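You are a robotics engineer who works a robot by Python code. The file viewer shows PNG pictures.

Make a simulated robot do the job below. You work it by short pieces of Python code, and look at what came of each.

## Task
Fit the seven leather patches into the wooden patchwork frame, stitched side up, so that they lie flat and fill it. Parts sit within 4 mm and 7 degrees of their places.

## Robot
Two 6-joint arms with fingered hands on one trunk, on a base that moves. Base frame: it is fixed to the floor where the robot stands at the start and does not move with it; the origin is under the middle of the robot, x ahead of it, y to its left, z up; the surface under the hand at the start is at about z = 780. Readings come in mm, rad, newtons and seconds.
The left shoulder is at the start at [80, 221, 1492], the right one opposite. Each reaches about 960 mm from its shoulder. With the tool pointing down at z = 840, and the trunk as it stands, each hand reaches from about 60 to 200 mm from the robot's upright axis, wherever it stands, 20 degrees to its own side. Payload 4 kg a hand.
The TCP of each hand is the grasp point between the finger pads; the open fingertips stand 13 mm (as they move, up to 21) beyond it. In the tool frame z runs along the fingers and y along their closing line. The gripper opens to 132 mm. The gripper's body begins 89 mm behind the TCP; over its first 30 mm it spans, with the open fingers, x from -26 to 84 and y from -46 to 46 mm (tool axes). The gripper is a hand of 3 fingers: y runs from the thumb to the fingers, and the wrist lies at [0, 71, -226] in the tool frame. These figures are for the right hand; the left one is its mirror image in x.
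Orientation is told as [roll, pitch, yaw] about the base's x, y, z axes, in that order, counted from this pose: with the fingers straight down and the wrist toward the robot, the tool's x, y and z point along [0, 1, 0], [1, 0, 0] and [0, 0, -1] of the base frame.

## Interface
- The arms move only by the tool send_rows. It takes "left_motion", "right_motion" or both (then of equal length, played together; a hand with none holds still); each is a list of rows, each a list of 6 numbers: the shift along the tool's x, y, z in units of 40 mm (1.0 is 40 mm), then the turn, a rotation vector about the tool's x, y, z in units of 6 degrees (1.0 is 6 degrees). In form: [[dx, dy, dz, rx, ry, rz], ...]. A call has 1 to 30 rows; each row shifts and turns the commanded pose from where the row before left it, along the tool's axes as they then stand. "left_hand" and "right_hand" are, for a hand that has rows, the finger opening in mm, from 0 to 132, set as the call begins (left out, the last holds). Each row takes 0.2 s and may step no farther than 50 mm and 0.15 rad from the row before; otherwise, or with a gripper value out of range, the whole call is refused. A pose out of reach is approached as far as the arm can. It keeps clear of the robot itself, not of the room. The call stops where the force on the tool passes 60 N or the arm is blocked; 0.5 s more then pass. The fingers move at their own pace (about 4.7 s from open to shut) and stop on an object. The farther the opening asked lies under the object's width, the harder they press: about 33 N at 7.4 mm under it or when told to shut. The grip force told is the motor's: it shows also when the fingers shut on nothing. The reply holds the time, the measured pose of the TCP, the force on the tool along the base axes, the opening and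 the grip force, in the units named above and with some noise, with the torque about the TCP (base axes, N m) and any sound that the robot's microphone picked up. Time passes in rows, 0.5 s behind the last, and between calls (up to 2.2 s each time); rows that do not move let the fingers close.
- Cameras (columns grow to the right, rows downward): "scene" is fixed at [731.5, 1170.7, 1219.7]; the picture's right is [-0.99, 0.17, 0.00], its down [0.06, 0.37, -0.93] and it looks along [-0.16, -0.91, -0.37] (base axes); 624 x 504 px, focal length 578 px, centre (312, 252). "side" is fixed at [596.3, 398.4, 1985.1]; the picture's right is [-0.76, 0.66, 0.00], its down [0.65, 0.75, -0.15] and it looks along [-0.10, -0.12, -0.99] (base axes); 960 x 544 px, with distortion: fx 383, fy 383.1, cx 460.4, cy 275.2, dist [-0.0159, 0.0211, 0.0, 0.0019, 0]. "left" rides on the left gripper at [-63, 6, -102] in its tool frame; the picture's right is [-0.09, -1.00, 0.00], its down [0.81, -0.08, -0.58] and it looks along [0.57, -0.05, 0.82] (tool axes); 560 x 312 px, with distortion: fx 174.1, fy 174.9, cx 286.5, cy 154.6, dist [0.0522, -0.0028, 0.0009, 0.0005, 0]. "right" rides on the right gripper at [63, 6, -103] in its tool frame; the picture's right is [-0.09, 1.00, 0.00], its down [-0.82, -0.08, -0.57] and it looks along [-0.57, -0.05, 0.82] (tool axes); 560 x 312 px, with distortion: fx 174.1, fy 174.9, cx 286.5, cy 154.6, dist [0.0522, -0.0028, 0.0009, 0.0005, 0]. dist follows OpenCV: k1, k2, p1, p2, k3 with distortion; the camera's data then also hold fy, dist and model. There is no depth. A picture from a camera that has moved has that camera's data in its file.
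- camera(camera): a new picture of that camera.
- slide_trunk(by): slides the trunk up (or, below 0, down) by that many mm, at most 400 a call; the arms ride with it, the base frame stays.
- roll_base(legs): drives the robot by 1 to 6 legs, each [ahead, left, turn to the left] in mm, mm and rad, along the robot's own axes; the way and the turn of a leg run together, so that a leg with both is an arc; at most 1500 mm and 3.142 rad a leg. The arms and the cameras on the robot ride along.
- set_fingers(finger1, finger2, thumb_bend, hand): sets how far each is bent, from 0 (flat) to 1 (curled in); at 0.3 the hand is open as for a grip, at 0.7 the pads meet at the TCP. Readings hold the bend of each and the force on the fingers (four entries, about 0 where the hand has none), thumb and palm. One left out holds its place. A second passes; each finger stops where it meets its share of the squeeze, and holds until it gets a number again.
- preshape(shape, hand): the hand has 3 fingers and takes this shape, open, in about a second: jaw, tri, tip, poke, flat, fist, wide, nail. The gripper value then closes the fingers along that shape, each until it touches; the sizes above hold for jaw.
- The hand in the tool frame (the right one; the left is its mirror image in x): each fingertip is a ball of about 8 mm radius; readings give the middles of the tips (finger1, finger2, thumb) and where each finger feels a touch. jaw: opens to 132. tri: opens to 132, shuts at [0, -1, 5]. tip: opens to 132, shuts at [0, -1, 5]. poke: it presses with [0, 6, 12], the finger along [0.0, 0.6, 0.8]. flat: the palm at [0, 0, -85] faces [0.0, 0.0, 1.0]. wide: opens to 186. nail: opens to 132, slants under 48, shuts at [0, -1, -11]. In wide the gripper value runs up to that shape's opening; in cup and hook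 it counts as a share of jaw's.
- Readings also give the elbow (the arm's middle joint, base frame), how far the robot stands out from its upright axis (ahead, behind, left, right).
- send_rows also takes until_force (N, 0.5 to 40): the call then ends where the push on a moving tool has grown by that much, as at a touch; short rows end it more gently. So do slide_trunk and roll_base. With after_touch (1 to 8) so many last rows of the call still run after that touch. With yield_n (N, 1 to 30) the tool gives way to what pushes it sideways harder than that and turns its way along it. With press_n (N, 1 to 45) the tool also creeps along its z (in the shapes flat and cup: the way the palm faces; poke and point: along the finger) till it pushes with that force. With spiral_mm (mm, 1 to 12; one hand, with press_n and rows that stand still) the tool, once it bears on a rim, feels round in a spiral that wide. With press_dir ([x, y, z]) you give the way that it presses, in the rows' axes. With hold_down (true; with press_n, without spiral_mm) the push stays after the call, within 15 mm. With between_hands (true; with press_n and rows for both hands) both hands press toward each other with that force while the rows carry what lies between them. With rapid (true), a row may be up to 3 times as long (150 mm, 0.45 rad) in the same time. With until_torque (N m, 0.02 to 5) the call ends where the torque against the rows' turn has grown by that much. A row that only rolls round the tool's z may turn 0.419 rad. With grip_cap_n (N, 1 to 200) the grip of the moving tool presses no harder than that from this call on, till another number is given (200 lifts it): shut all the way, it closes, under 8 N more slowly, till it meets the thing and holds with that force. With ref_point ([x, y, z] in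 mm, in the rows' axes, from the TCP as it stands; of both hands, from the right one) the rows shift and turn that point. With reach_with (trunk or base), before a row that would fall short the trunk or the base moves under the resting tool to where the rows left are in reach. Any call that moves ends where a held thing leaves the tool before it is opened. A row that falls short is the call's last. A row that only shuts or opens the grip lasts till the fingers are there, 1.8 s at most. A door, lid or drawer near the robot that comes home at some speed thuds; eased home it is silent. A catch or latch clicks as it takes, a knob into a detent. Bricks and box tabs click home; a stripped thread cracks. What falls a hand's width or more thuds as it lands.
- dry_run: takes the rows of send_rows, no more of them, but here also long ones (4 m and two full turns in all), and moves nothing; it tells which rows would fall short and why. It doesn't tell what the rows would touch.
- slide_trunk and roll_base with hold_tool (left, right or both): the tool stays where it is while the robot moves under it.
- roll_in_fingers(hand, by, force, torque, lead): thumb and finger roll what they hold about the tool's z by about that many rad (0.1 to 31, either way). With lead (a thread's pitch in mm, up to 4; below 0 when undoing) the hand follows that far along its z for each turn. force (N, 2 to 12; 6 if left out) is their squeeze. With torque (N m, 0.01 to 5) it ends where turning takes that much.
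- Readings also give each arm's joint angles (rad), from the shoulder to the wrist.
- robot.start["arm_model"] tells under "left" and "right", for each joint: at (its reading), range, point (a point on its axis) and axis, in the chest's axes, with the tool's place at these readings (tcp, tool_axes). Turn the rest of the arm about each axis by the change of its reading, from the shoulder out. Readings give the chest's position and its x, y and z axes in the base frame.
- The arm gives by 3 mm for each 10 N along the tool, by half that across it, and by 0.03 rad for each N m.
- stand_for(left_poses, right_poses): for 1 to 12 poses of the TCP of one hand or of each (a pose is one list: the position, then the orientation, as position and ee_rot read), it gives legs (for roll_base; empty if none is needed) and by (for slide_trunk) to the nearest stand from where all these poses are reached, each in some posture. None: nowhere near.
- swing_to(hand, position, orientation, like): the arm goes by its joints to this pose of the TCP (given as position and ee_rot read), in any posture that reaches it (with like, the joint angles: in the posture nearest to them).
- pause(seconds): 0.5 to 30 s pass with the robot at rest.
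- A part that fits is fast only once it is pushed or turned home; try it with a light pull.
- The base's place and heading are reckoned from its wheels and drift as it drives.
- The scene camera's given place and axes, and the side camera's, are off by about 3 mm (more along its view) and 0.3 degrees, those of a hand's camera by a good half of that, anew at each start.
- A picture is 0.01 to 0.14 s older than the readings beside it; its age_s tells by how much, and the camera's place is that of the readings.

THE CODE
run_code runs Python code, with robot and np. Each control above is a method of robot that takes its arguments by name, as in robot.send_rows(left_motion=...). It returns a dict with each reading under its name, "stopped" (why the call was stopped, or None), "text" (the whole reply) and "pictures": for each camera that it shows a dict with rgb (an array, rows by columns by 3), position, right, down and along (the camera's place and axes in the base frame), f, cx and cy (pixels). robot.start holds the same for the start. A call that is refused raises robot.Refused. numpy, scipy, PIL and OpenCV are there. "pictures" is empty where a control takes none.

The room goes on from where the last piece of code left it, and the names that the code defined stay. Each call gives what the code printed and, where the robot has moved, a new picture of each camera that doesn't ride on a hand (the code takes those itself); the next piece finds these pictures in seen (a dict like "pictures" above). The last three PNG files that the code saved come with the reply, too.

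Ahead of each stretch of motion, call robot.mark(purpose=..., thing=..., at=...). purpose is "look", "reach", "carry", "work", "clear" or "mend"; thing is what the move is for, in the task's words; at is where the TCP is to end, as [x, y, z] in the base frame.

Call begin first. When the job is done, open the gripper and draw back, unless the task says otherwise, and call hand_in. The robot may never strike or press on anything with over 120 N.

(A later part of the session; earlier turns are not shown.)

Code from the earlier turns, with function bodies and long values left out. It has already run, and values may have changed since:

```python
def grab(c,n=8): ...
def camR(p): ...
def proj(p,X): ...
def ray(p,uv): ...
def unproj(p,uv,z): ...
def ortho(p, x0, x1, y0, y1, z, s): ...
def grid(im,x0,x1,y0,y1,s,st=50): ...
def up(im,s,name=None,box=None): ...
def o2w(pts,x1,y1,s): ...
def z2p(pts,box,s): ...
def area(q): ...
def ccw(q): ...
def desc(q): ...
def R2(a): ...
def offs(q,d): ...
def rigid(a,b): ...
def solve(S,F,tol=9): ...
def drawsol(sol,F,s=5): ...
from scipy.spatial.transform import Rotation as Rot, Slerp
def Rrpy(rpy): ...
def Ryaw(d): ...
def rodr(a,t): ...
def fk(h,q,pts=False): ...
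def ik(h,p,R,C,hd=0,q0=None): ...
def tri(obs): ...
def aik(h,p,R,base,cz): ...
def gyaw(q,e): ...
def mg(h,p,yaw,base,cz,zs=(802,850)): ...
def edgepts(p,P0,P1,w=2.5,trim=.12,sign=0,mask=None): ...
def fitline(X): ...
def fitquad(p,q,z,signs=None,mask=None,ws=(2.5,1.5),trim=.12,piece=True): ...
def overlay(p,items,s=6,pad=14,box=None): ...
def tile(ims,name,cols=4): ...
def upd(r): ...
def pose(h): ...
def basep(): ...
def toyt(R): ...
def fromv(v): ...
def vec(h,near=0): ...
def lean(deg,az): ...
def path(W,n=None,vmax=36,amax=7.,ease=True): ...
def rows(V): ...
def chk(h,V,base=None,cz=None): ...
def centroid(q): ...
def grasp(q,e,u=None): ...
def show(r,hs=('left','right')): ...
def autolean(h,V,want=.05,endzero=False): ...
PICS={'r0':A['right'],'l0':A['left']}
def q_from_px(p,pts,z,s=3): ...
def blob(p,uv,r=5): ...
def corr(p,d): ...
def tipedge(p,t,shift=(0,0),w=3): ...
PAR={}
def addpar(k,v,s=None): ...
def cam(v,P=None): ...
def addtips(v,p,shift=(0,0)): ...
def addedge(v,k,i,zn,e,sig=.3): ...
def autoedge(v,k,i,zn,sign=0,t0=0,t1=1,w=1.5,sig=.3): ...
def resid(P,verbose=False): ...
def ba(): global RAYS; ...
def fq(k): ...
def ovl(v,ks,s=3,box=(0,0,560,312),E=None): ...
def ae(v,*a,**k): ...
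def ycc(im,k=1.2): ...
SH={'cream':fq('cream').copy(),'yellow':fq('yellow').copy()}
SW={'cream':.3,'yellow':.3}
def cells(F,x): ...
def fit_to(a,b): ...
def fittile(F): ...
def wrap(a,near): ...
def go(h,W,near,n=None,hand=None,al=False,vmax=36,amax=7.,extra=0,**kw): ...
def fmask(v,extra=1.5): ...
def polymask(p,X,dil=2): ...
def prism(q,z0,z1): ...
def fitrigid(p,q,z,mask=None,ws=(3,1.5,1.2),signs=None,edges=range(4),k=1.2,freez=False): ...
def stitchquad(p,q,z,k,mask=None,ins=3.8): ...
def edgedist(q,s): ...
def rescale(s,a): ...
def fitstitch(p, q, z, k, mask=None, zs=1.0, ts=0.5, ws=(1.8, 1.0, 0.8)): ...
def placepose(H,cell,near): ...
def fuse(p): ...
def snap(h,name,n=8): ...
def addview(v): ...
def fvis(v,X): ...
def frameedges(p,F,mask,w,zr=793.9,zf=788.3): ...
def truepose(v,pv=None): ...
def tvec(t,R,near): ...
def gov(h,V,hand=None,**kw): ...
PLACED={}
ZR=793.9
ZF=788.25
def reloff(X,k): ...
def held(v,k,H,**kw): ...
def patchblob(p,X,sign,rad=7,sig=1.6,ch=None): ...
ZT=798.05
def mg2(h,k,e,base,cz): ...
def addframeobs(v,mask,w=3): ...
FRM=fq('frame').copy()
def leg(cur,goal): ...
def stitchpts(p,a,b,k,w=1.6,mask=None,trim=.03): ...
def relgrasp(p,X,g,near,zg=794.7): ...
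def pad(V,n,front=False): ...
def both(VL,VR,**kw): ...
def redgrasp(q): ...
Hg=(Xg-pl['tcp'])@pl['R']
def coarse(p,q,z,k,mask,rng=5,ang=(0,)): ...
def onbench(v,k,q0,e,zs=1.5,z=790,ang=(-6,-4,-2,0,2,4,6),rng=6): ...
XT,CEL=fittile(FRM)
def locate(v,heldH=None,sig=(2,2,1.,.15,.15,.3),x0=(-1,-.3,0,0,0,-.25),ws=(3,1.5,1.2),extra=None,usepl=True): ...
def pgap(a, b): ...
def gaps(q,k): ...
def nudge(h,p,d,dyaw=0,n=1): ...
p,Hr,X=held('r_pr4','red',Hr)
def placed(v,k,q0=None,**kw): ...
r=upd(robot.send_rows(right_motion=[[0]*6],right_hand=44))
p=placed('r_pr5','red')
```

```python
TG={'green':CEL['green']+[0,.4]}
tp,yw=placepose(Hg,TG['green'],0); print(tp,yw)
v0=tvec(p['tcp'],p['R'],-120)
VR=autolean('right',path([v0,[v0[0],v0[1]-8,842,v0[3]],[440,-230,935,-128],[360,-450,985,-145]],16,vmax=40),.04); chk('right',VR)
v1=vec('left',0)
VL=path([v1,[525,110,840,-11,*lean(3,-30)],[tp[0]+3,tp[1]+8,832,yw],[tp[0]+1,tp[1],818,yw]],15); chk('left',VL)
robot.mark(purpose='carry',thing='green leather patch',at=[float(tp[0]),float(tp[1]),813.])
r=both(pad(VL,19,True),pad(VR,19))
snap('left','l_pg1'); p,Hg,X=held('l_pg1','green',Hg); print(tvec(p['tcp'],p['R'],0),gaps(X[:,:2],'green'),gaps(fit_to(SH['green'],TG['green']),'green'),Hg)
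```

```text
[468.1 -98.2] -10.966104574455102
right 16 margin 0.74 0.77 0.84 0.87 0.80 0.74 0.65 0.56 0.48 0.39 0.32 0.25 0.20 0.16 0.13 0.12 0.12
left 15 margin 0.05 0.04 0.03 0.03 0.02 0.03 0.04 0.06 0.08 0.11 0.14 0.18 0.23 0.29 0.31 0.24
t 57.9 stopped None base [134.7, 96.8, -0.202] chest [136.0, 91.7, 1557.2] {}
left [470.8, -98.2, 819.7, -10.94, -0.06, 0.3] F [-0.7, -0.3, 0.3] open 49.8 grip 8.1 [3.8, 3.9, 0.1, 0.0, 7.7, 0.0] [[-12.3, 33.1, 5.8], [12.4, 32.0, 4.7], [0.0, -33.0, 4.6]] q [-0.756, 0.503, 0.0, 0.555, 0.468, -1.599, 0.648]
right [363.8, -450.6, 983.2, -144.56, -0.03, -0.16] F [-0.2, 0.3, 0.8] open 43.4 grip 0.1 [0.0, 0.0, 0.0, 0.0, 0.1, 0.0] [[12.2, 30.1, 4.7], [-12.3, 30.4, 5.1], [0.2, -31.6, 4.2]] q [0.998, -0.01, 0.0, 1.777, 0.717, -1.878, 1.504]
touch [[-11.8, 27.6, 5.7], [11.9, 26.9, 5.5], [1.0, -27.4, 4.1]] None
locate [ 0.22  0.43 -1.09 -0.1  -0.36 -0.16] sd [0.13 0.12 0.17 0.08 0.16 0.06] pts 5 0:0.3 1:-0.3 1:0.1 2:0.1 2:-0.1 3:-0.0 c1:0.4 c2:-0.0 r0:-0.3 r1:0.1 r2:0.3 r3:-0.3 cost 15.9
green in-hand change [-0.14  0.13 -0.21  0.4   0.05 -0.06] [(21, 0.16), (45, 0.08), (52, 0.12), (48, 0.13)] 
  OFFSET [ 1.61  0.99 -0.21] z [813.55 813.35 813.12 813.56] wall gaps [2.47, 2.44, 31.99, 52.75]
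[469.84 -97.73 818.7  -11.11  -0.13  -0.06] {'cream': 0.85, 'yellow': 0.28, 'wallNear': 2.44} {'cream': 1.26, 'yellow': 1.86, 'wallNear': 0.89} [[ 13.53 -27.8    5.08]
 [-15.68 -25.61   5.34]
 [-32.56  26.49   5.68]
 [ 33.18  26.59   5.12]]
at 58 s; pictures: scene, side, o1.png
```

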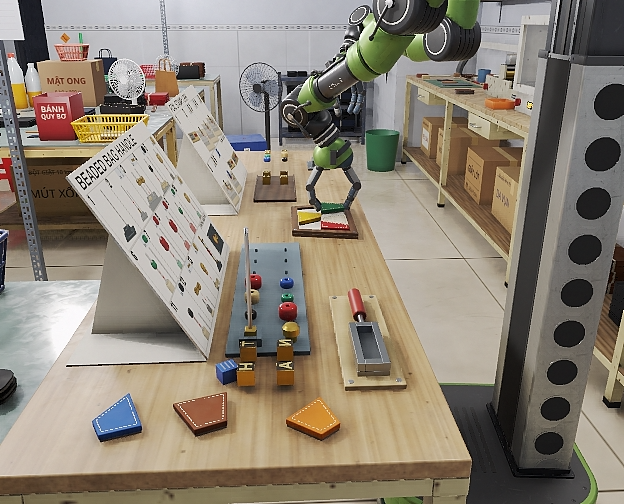

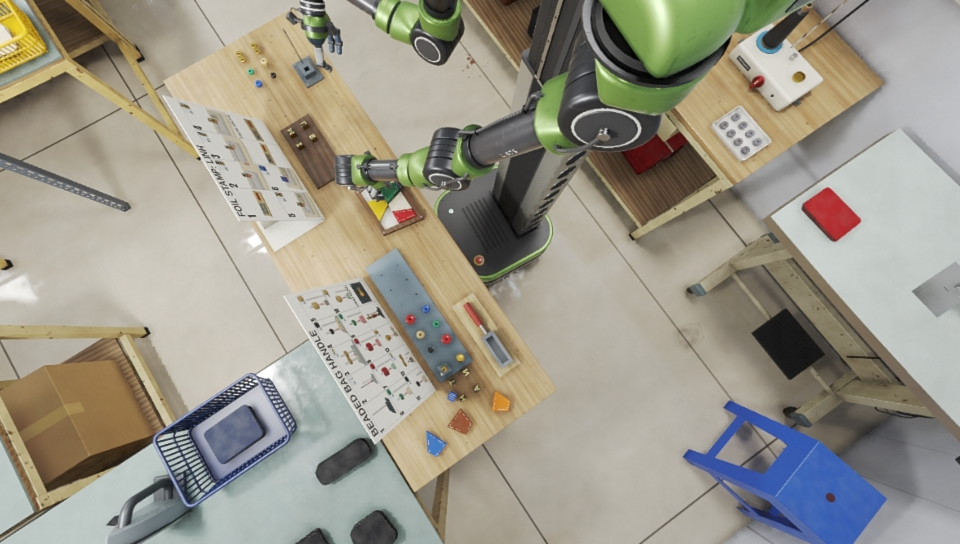

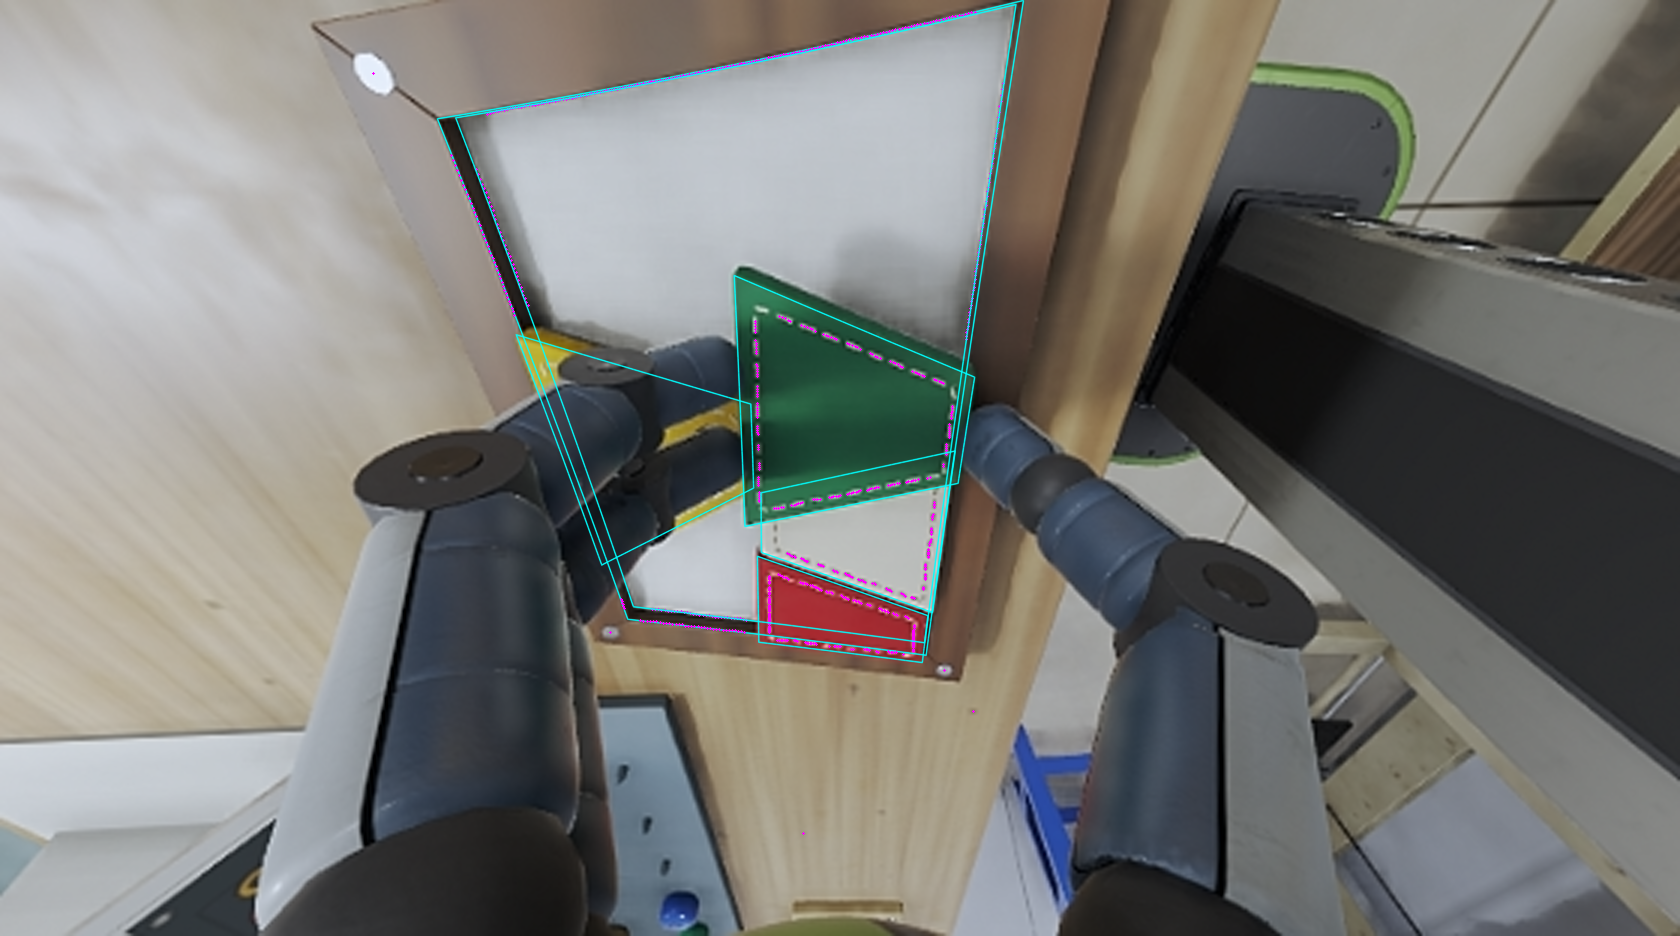

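```python
def addfull(v,p,PL):
    m=p['hm'].copy()
    for k,q in PL.items(): m|=polymask(p,prism(q,ZF,ZT),3)
    pm=corr(PICS[v],PAR['m_'+PICS[v]['h']]); d=np.r_[camR(pm)@(p['position']-pm['position']),np.degrees(Rot.from_matrix(camR(p)@camR(pm).T).as_rotvec())]
    addpar('v_'+v,d,[2,2,2,.3,.3,.3]); addframeobs(v,p['hm'])
    for i,zn,e in frameedges(p,FRM,m,1.5):
        if len(e)>15: addedge(v,'frame',i,zn,e)
addfull('l_pg1',p,PLACED)
import io,contextlib
F0=FRM.copy(); b_=io.StringIO()
with contextlib.redirect_stdout(b_): ba()
print('\n'.join(l for l in b_.getvalue().split('\n') if not l.startswith(('v_','m_s')))); print(fq('frame')-F0,desc(fq('frame')))
th,t=rigid(F0,fq('frame')); FRM=fq('frame').copy(); PLACED={k:q@R2(th).T+t for k,q in PLACED.items()}; XT,CEL=fittile(FRM); TG={'green':CEL['green']+[0.1,.3]}
p,Hg,X=held('l_pg1','green',Hg)
def todo(X,k):
    th,t=rigid(X[:,:2],TG[k]); return TG[k].mean(0)-X[:,:2].mean(0),np.degrees(th)
d,dy=todo(X,'green'); print(d,dy); assert np.linalg.norm(d)<3
r=nudge('left',p,[*d,813.1-p['tcp'][2]],dy,3)
snap('left','l_pg2'); p,Hg,X=held('l_pg2','green',Hg); print(tvec(p['tcp'],p['R'],0),gaps(X[:,:2],'green'))
```

```text
big ('pt', 'l_cream5') k9  [0.49 2.94]
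rms 0.3725053886048211
m_left [1.59, -1.84, 0.54, 0.09, -0.07, 0.06] [0.34, 0.28, 0.53, 0.09, 0.1, 0.09]
m_right [-1.07, 0.99, 1.82, 0.04, -0.09, 0.06] [0.43, 0.33, 0.61, 0.13, 0.14, 0.1]
z_table [779.88] [0.26]
z_screw [794.55] [0.31]
z_rim [793.91] [0.31]
z_floor [788.27] [0.33]
z_top [790.05] [0.27]
rad [8.21] [0.13]
z_st [790.33] [0.2]

[[-0.01 -0.17]
 [-0.07  0.13]
 [-0.    0.08]
 [-0.02  0.01]] (array([112.77, 150.54, 112.71, 190.88]), array([ 79.65, 100.34, 100.27,  79.74]), array([  3.61,  83.28, 163.  , -96.73]))
gaps [-0.08, 0.96] {'blue': 0.7, 'yellow': 0.1, 'brown': 0.4, 'red': 0.2, 'cream': 0.2, 'green': 0.1, 'orange': 0.1}
locate [ 0.17  0.44 -1.15 -0.08 -0.39 -0.15] sd [0.13 0.12 0.17 0.07 0.16 0.06] pts 5 0:0.2 1:-0.3 1:0.1 2:-0.0 2:-0.1 3:-0.0 c1:0.4 c2:-0.0 r0:-0.3 r1:0.1 r2:0.3 r3:-0.3 cost 15.4
green in-hand change [ 0.01 -0.03  0.06  0.38  0.01 -0.03] [(21, 0.16), (45, 0.09), (52, 0.12), (48, 0.13)] 
  OFFSET [ 1.65  1.04 -0.25] z [813.52 813.33 813.14 813.57] wall gaps [2.45, 2.41, 31.97, 52.73]
[-1.55 -0.74] 0.2456462100656629
t 58.8 stopped None base [134.7, 96.8, -0.202] chest [135.8, 91.8, 1557.2] {}
left [469.5, -97.1, 812.7, -10.43, 0.03, 0.17] F [1.0, 2.0, 2.9] open 49.8 grip 8.0 [3.9, 7.0, 0.0, 0.0, 8.0, 0.0] [[-12.3, 33.1, 5.8], [12.4, 32.0, 4.7], [0.0, -33.0, 4.6]] q [-0.759, 0.52, 0.0, 0.503, 0.471, -1.564, 0.644]
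   aim [468.24, -98.46, 813.1, -10.85, -0.11, -0.09] touch [[-11.8, 27.6, 4.7], [11.6, 30.8, 9.2], [0.8, -26.5, 4.2]]
locate [-0.67  0.55  0.19 -0.05 -0.19 -0.23] sd [0.09 0.11 0.14 0.07 0.1  0.05] pts 6 0:0.2 1:-0.4 1:0.1 2:-0.1 2:-0.2 3:0.0 c1:0.4 c2:-0.0 r0:-0.4 r1:-0.1 r2:0.2 r3:-0.3 cost 14.8
green in-hand change [-0.07 -0.01  0.12  0.69 -0.05  0.05] [(21, 0.17), (45, 0.12), (50, 0.11), (50, 0.13)] 
  OFFSET [-0.04  1.78  0.26] z [808.23 807.87 807.6  808.39] wall gaps [0.55, 0.77, 32.97, 54.77]
[468.18 -96.97 813.15 -10.64  -0.02  -0.03] {'cream': -0.13, 'yellow': 2.22, 'wallNear': 0.55}
at 59 s; pictures: scene, side, o1.png
```

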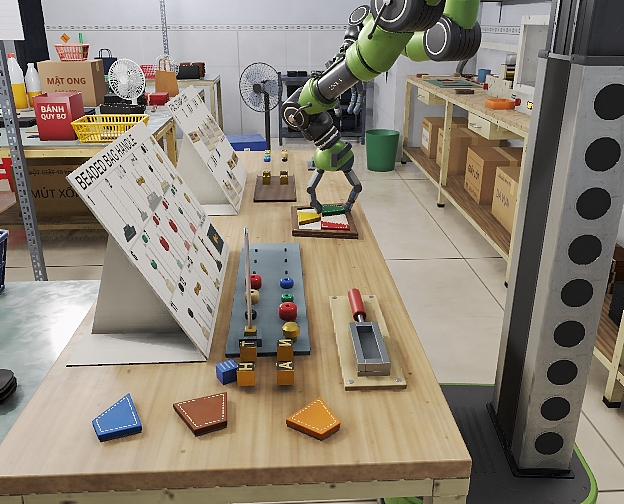

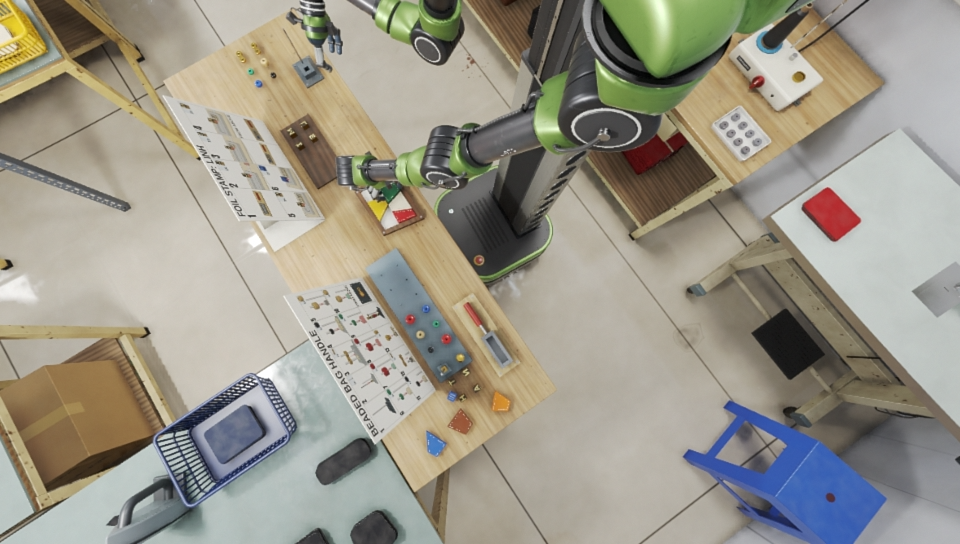

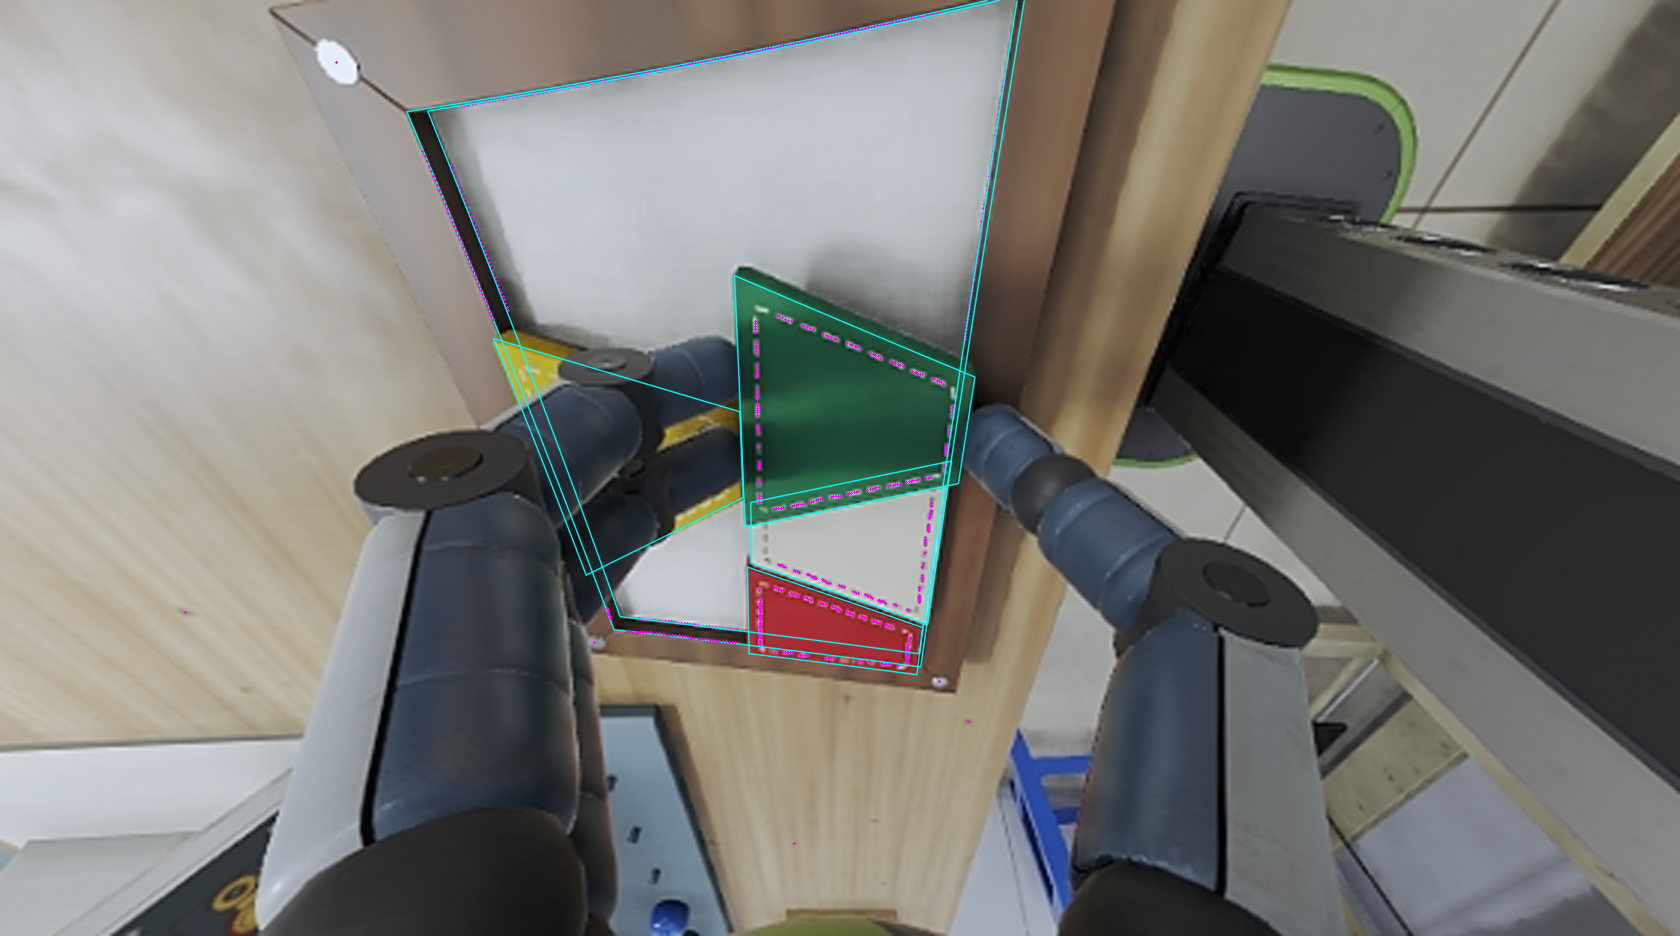

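```python
r=nudge('left',p,[.3,-1.0,1.6],-.15)
snap('left','l_pg3'); p,Hg,X=held('l_pg3','green',Hg); print(tvec(p['tcp'],p['R'],0),gaps(X[:,:2],'green'))
```

```text
t 59.3 stopped None base [134.7, 96.8, -0.202] chest [136.1, 91.7, 1557.1] {}
left [470.1, -97.5, 813.6, -10.77, 0.17, 0.26] F [0.0, 0.3, 0.8] open 49.8 grip 7.8 [3.8, 5.2, 0.0, 0.0, 8.0, 0.0] [[-12.3, 33.1, 5.8], [12.4, 32.0, 4.7], [0.0, -33.0, 4.6]] q [-0.763, 0.527, 0.0, 0.492, 0.468, -1.56, 0.641]
   aim [468.48, -97.97, 814.75, -10.79, -0.02, -0.03] touch [[-11.9, 27.0, 5.0], [11.2, 28.0, 6.8], [1.6, -26.6, 3.9]]
locate [-1.28  0.11 -0.57 -0.14 -0.26  0.09] sd [0.1  0.11 0.14 0.07 0.1  0.05] pts 6 0:0.2 1:-0.4 1:0.1 2:-0.1 2:-0.2 3:-0.0 c1:0.4 c2:0.0 r0:-0.3 r1:0.1 r2:0.2 r3:-0.3 cost 16.7
green in-hand change [-0.01 -0.02  0.01  0.59 -0.03 -0.01] [(21, 0.15), (45, 0.11), (51, 0.11), (49, 0.11)] 
  OFFSET [-0.12  0.8   0.23] z [808.27 807.96 807.72 808.4 ] wall gaps [0.59, 0.79, 31.99, 54.72]
[468.09 -97.93 813.2  -10.67   0.01  -0.12] {'cream': 0.84, 'yellow': 2.12, 'wallNear': 0.59}
at 59 s; pictures: scene, side, o1.png
```

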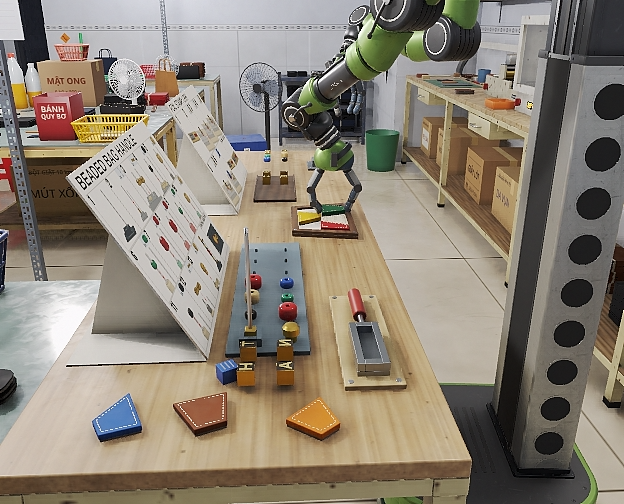

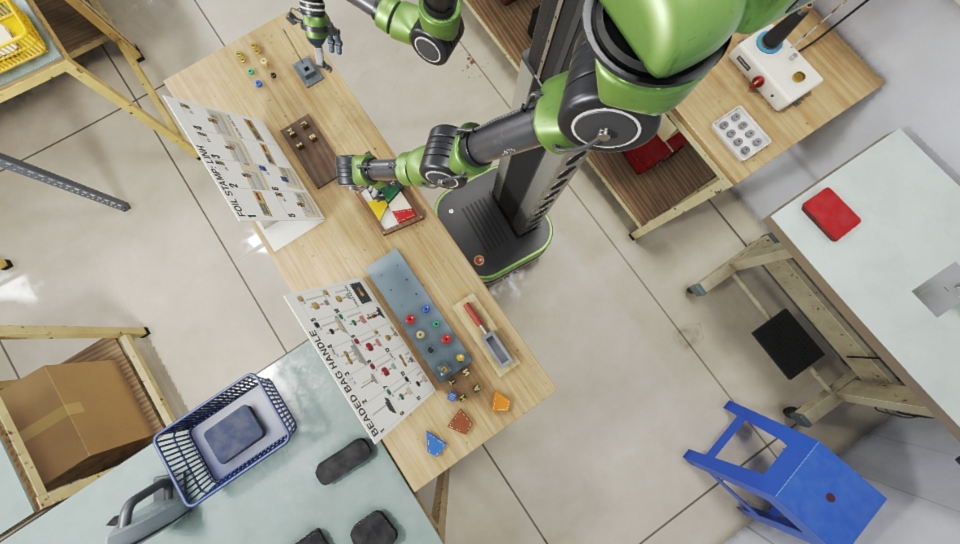

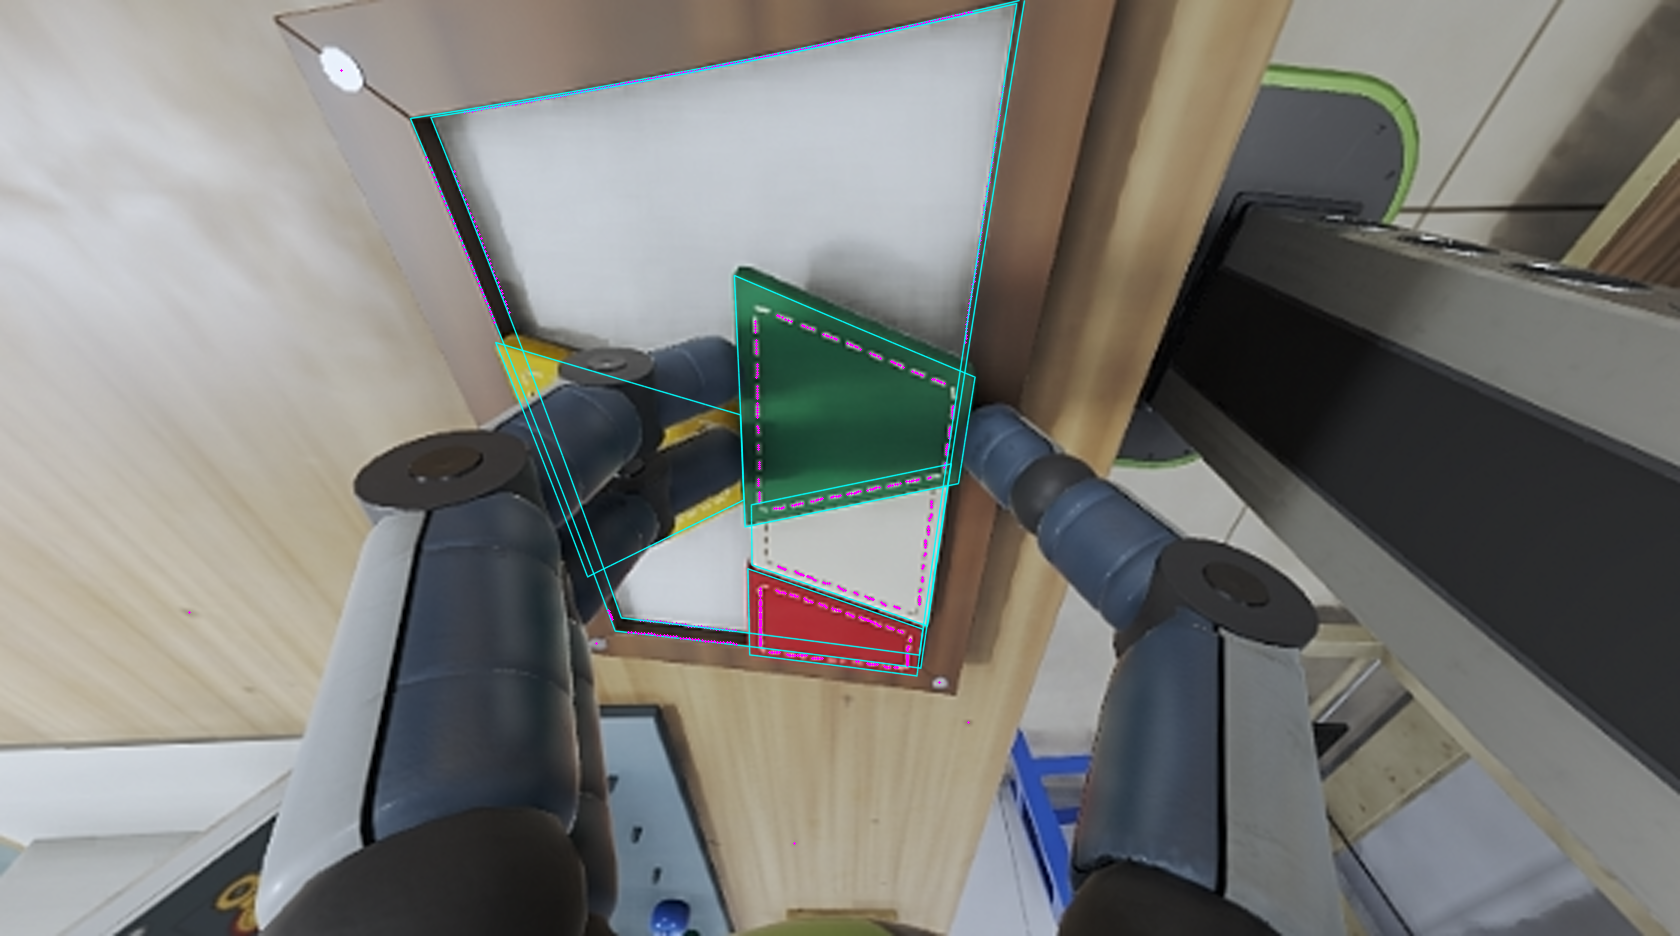

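```python
def others(r): return [l for l in r['text'].split('\n') if not l.startswith(('left','right','time_s','trunk t','robot x','stands','chest'))]
robot.mark(purpose='clear',thing='green leather patch',at=[468.1,-97.9,813.2])
r=upd(robot.send_rows(left_motion=[[0]*6],left_hand=61)); show(r,('left',)); print(others(r))
snap('left','l_pg4'); p=placed('l_pg4','green')
```

```text
t 60.6 stopped None base [134.7, 96.8, -0.202] chest [136.1, 91.6, 1557.2] {}
left [470.0, -97.4, 813.5, -11.06, 0.09, 0.16] F [-0.6, -0.4, 0.0] open 60.0 grip 0.1 [0.0, 0.1, 0.0, 0.1, 0.0, 0.1] [[-12.7, 37.7, 5.2], [12.0, 38.6, 4.9], [1.2, -37.9, 3.7]] q [-0.763, 0.529, 0.0, 0.489, 0.468, -1.56, 0.637]
[]
locate [-1.29 -0.27 -0.77 -0.03 -0.35 -0.04] sd [0.11 0.11 0.16 0.07 0.14 0.06] pts 5 0:0.2 1:-0.3 1:0.1 2:-0.0 2:-0.2 3:-0.2 c0:-0.2 c1:0.4 c2:0.0 c3:-0.6 r0:-0.3 r1:0.3 r2:0.1 r3:-0.2 cost 19.1
green free fit: z [797.43 796.99 796.67 797.65] off [0.27 0.31 0.18] [(20, 0.16), (48, 0.09), (56, 0.12), (52, 0.12)]
green flat fit: OFFSET [ 0.13 -0.08  0.08] [(20, 0.36), (47, 0.08), (56, 0.15), (51, 0.15)] {'cream': 1.84, 'yellow': 1.69, 'wallNear': 0.99}
at 61 s; pictures: scene, side, o1.png
```

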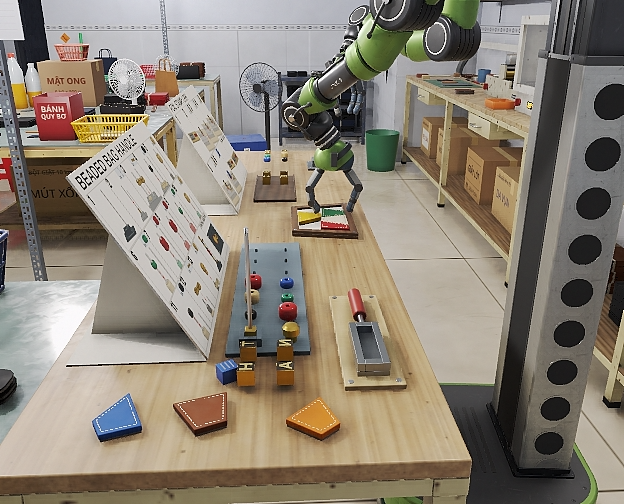

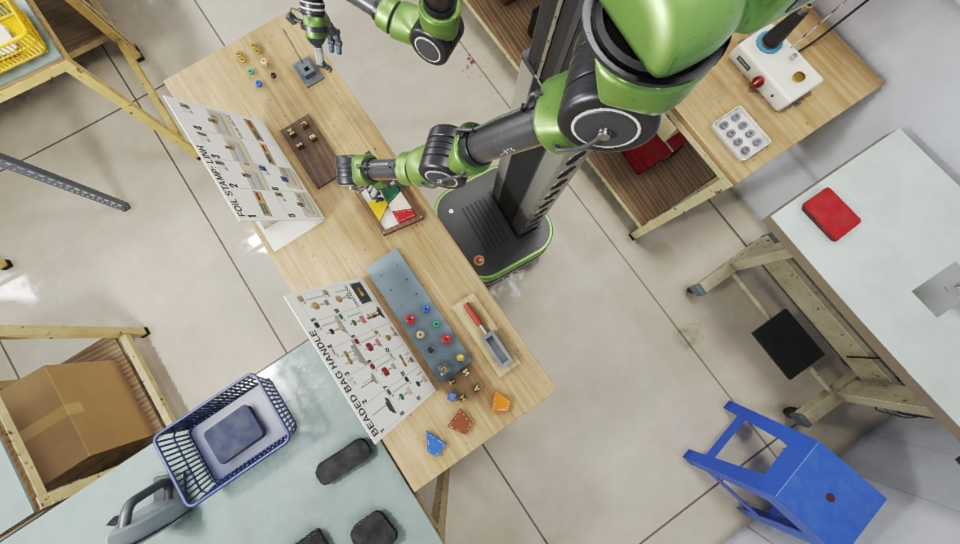

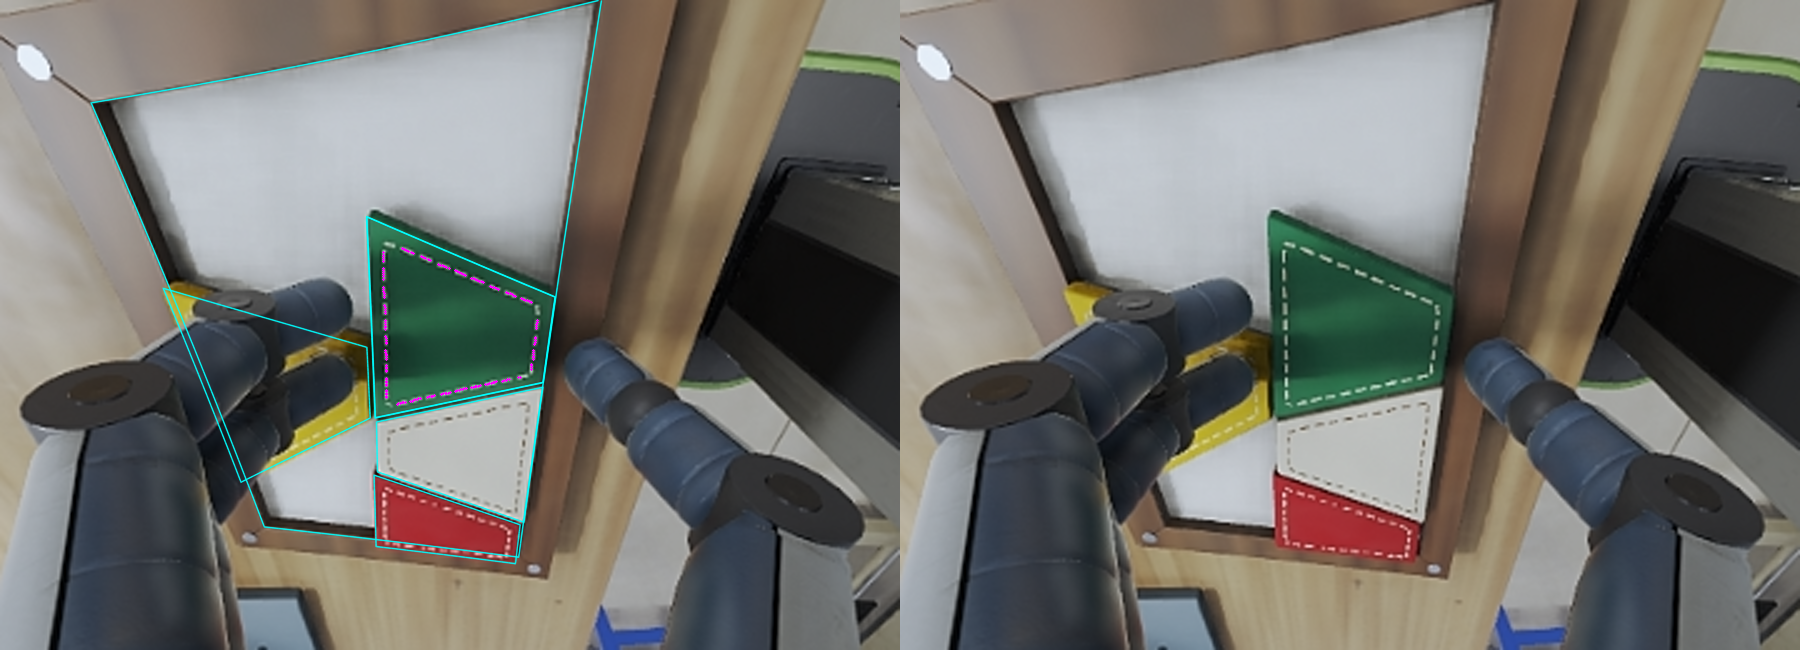

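```python
s,E=stitchquad(p,PLACED['green'],ZT+.3,'green',p['fm'],4); PLACED['green']=offs(s,4); SH['green']=(fit_to(SH['green'],PLACED['green'])+PLACED['green'])/2
ODO=np.array([-2.5,2.]); go_=grasp(SH['orange']+ODO,2); print(go_)
v0=tvec(p['tcp'],p['R'],0)
V=autolean('left',path([v0,[v0[0],v0[1]+6,836,v0[3]],[545,250,848,-26],[570,520,895,-44],[*go_[0],945,go_[1]]],21,vmax=42),.04,True); o=chk('left',V)
rr=np.array(rows(V)); print(np.linalg.norm(rr[:,:3],axis=1).max()*40)
def handpts(h,v,op=65):
    p,R=fromv(v); sx=-1 if h=='left' else 1; y=op/2+8
    S_=[([x,y,5],9) for x in(-12,12)]+[([0,-y,4],10),([0,-(y+13),-16],10),([0,-61,-53],13)]+[([x,y+13,-16],10) for x in(-12,12)]+[([x,61,-53],14) for x in(-12,12)]+[([0,0,-115],50),([sx*70,6,-105],20),([0,30,-175],45),([0,71,-226],72),([0,0,9],6),([35,0,9],6),([-35,0,9],6),([35,28,9],6),([-38,28,9],6)]
    return [(p+R@np.array(c,float),r) for c,r in S_]
def seg(a,b,n): return np.linspace(a,b,n)
OB={'rod':seg([699,440,790],[699,440,963],20),
 'sign1':np.vstack([seg(a,b,25) for a,b in zip(seg([764,474,782],[717,57,782],30),seg([912,457,1047],[863,40,1047],30))]),
 'sign2':np.vstack([seg(a,b,25) for a,b in zip(seg([686,-172,782],[637,-590,782],30),seg([835,-189,1047],[786,-609,1047],30))]),
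 'letters':np.array([[x+a,y+b,z] for x,y in((663,547),(712,541),(656,492),(706,486)) for a in(-10,10) for b in(-10,10) for z in(790,800,812)]),
 'cube':np.array([[735+a,517+b,z] for a,b in((15,-5),(5,15),(-15,5),(-5,-15)) for z in(790,802)]),
 'holder':np.vstack([seg([x,558,808],[x-26,335,812],20) for x in(527,547,567)]),
 'beads':np.vstack([seg([x,448,815],[x-20,260,815],12) for x in(630,650,700)])}
def clear(h,V,base=None,cz=None,op=65):
    b,c=basep(); best={k:999 for k in OB}
    for v in V:
        S_=handpts(h,v,op); o=aik(h,*fromv(v),base or b,cz or c)
        if o: S_+=[(o['e']+(o['w']-o['e'])*t-[0,0,25*(1-t)],55) for t in np.linspace(0,1,9)]+[(o['e'],85)]
        for k,P_ in OB.items(): best[k]=min(best[k],min(np.linalg.norm(P_-c_,axis=1).min()-r for c_,r in S_))
    print('clear',{k:round(float(x)) for k,x in best.items()}); return min(best.values())
assert clear('left',V)>12
robot.mark(purpose='reach',thing='orange leather patch',at=[float(go_[0][0]),float(go_[0][1]),795.])
r=gov('left',V)
r=upd(robot.slide_trunk(by=-120)); show(r)
snap('left','l_o1'); pl,Xo,go_=onbench('l_o1','orange',SH['orange']+ODO,2); print(tvec(pl['tcp'],pl['R'],-52))
```

```text
(array([633.2 , 629.96]), np.float64(-53.00867787527424), 49.64199744889257, array([31.78, 31.78, 20.52, 49.91, 58.86]))
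lean [0.   0.   0.   1.5  3.25 4.5  5.5  6.25 6.75 7.   6.75 6.   5.   3.75 2.25 0.5  0.   0.   0.   0.   0.   0.  ]
left 21 margin 0.20 0.32 0.26 0.18 0.14 0.10 0.07 0.05 0.05 0.05 0.05 0.06 0.08 0.11 0.14 0.18 0.24 0.30 0.34 0.37 0.39 0.40
42.8833404558251
clear {'rod': 69, 'sign1': 155, 'sign2': 172, 'letters': 67, 'cube': 129, 'holder': 29, 'beads': 32}
t 66.0 stopped None base [134.7, 96.8, -0.202] chest [137.5, 95.0, 1557.5] {}
left [633.0, 631.2, 942.8, -52.77, -0.12, 0.63] F [-0.6, -0.7, 0.1] open 60.3 grip 0.1 [0.0, 0.0, 0.0, 0.0, 0.1, 0.1] [[-12.7, 37.7, 5.2], [11.0, 37.7, 5.7], [0.5, -38.5, 4.0]] q [0.794, 0.347, 0.0, 1.196, -0.7, -1.595, -1.513]
   aim [633.2, 629.96, 945.0, -53.01, 0.0, 0.0] touch None
t 68.1 stopped None base [134.7, 96.8, -0.202] chest [136.4, 94.8, 1436.6] {}
left [632.5, 631.1, 821.9, -52.77, -0.12, 0.63] F [-0.1, 0.0, -0.6] open 60.3 grip 0.1 [0.0, 0.1, 0.0, 0.0, 0.0, 0.1] [[-12.7, 37.7, 5.2], [11.0, 37.7, 5.7], [0.5, -38.5, 4.0]] q [0.794, 0.346, 0.0, 1.197, -0.7, -1.595, -1.513]
right [365.5, -450.1, 865.8, -144.67, -0.07, -0.19] F [0.4, 0.2, -0.9] open 43.4 grip 0.1 [0.0, 0.1, 0.1, 0.0, 0.0, 0.0] [[12.2, 30.1, 4.7], [-12.3, 30.4, 5.1], [0.2, -31.6, 4.2]] q [0.997, -0.009, 0.0, 1.773, 0.717, -1.878, 1.506]
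orange shift [0.88 0.22] dz -0.59 [(23, 0.11), (48, 0.08), (51, 0.03), (32, 0.15)] grasp (array([634.08, 630.18]), np.float64(-52.81806800034057), 49.64199429018)
[632.06 629.86 822.93 -52.78  -0.17   0.67]
at 68 s; pictures: scene, side, o1.png
```

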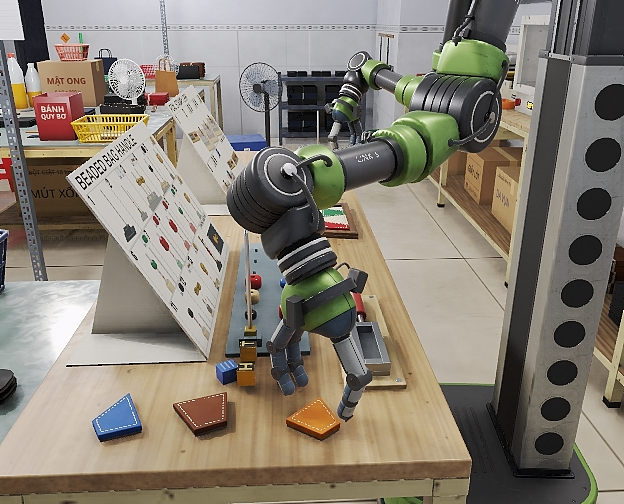

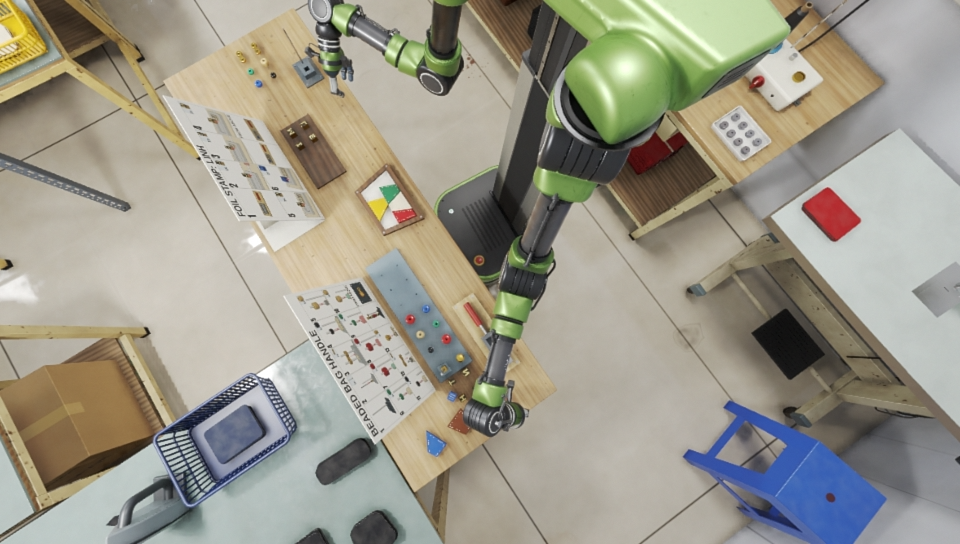

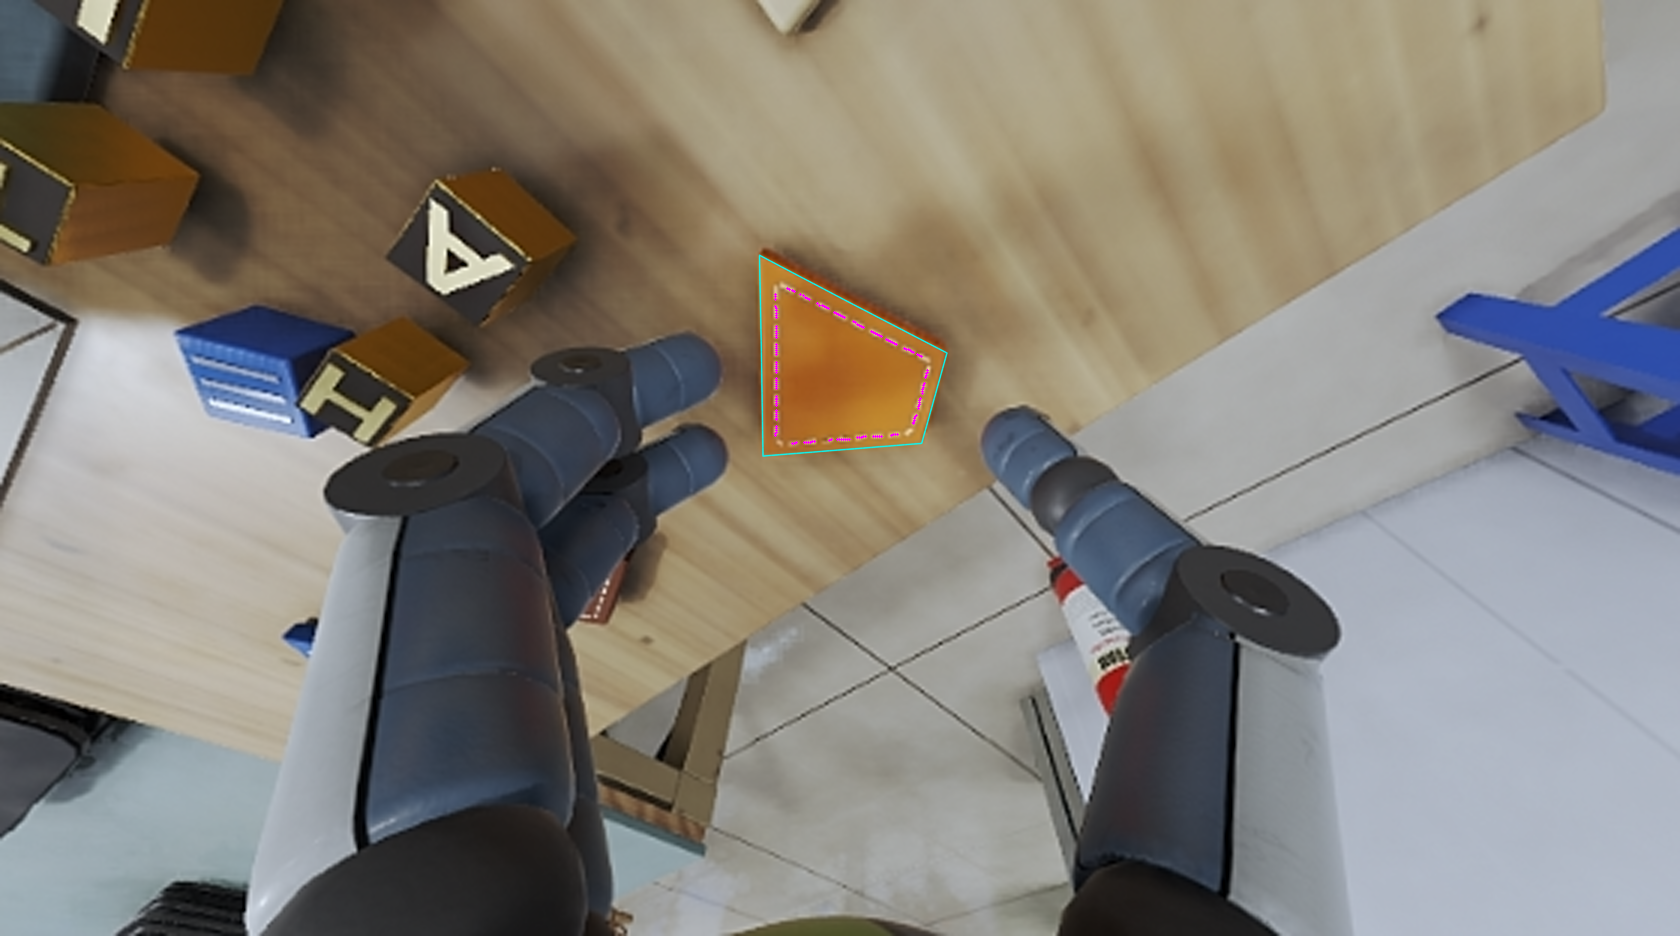

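```python
def refshape(k,p,X,v,wt=.6):
    s,E=stitchquad(p,X[:,:2],X[:,2].mean()+.3,k,fmask(v),4); q=offs(s,4); print(desc(q)[:2],desc(SH[k])[:2]); SH[k]=wt*q+(1-wt)*fit_to(SH[k],q); SW[k]=.35
refshape('orange',pl,Xo,'l_o1')
W=relgrasp(pl,Xo,go_,-52,795.5)
r=gov('left',path(W,5))
snap('left','l_o2'); pl,Xo,go_=onbench('l_o2','orange',Xo[:,:2],2); Ho=(Xo-pl['tcp'])@pl['R']; print(Ho)
assert 3.5<Ho[:,2].mean()<6.3 and r['left_force'][2]<3 and np.linalg.norm(go_[0]-pl['tcp'][:2])<3
r=upd(robot.send_rows(left_motion=[[0]*6],left_hand=0,grip_cap_n=8)); show(r,('left',)); print(r.get('left_touch'))
snap('left','l_o3'); pl,Xo,go_=onbench('l_o3','orange',Xo[:,:2],2); Ho=(Xo-pl['tcp'])@pl['R']; print(Ho)
```

```text
(array([29.27, 54.59, 59.21, 49.03]), array([105.66, 107.61,  67.71,  79.02])) (array([29.47, 54.5 , 58.86, 49.11]), array([104.79, 107.83,  67.88,  79.5 ]))
t 69.8 stopped None base [134.7, 96.8, -0.202] chest [136.4, 94.8, 1436.6] {}
left [634.6, 631.1, 793.9, -52.83, 0.17, 0.06] F [-0.3, 0.5, -0.3] open 60.3 grip 0.1 [0.5, 0.0, 0.0, 0.1, 0.0, 0.0] [[-12.7, 37.7, 5.2], [11.0, 37.7, 5.7], [0.5, -38.5, 4.0]] q [0.792, 0.361, 0.0, 1.091, -0.702, -1.517, -1.445]
   aim [634.08, 630.18, 794.91, -52.82, 0.0, 0.0] touch [[-12.8, 39.3, 15.4], None, None]
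orange shift [-0.28  0.79] dz -0.2 [(21, 0.08), (46, 0.08), (50, 0.1), (34, 0.18)] grasp (array([633.78, 630.97]), np.float64(-52.63654983355375), 49.61653434847622)
[[ 17.56 -23.31   5.31]
 [-11.7  -25.53   5.28]
 [-32.17  25.03   5.12]
 [ 26.9   24.85   5.19]]
t 71.3 stopped None base [134.7, 96.8, -0.202] chest [136.5, 94.8, 1436.6] {}
left [634.8, 631.3, 793.8, -52.83, 0.17, 0.06] F [0.5, -0.1, -0.5] open 46.0 grip 7.9 [4.2, 3.8, 0.0, 0.0, 8.0, 0.0] [[-12.0, 31.6, 5.7], [12.5, 30.8, 4.3], [0.7, -30.8, 4.1]] q [0.792, 0.361, 0.0, 1.089, -0.7, -1.515, -1.445]
[[-11.5, 26.2, 5.5], [11.5, 25.2, 5.2], [0.0, -24.8, 3.7]]
orange shift [ 0.02 -0.12] dz 0.09 [(22, 0.09), (46, 0.09), (44, 0.12), (38, 0.19)] grasp (array([633.81, 630.84]), np.float64(-52.484492697728605), 49.616518583518825)
[[ 17.16 -23.24   4.9 ]
 [-12.12 -25.39   4.86]
 [-32.46  25.23   4.75]
 [ 26.61  24.9    4.85]]
at 71 s; pictures: scene, side, o1.png
```

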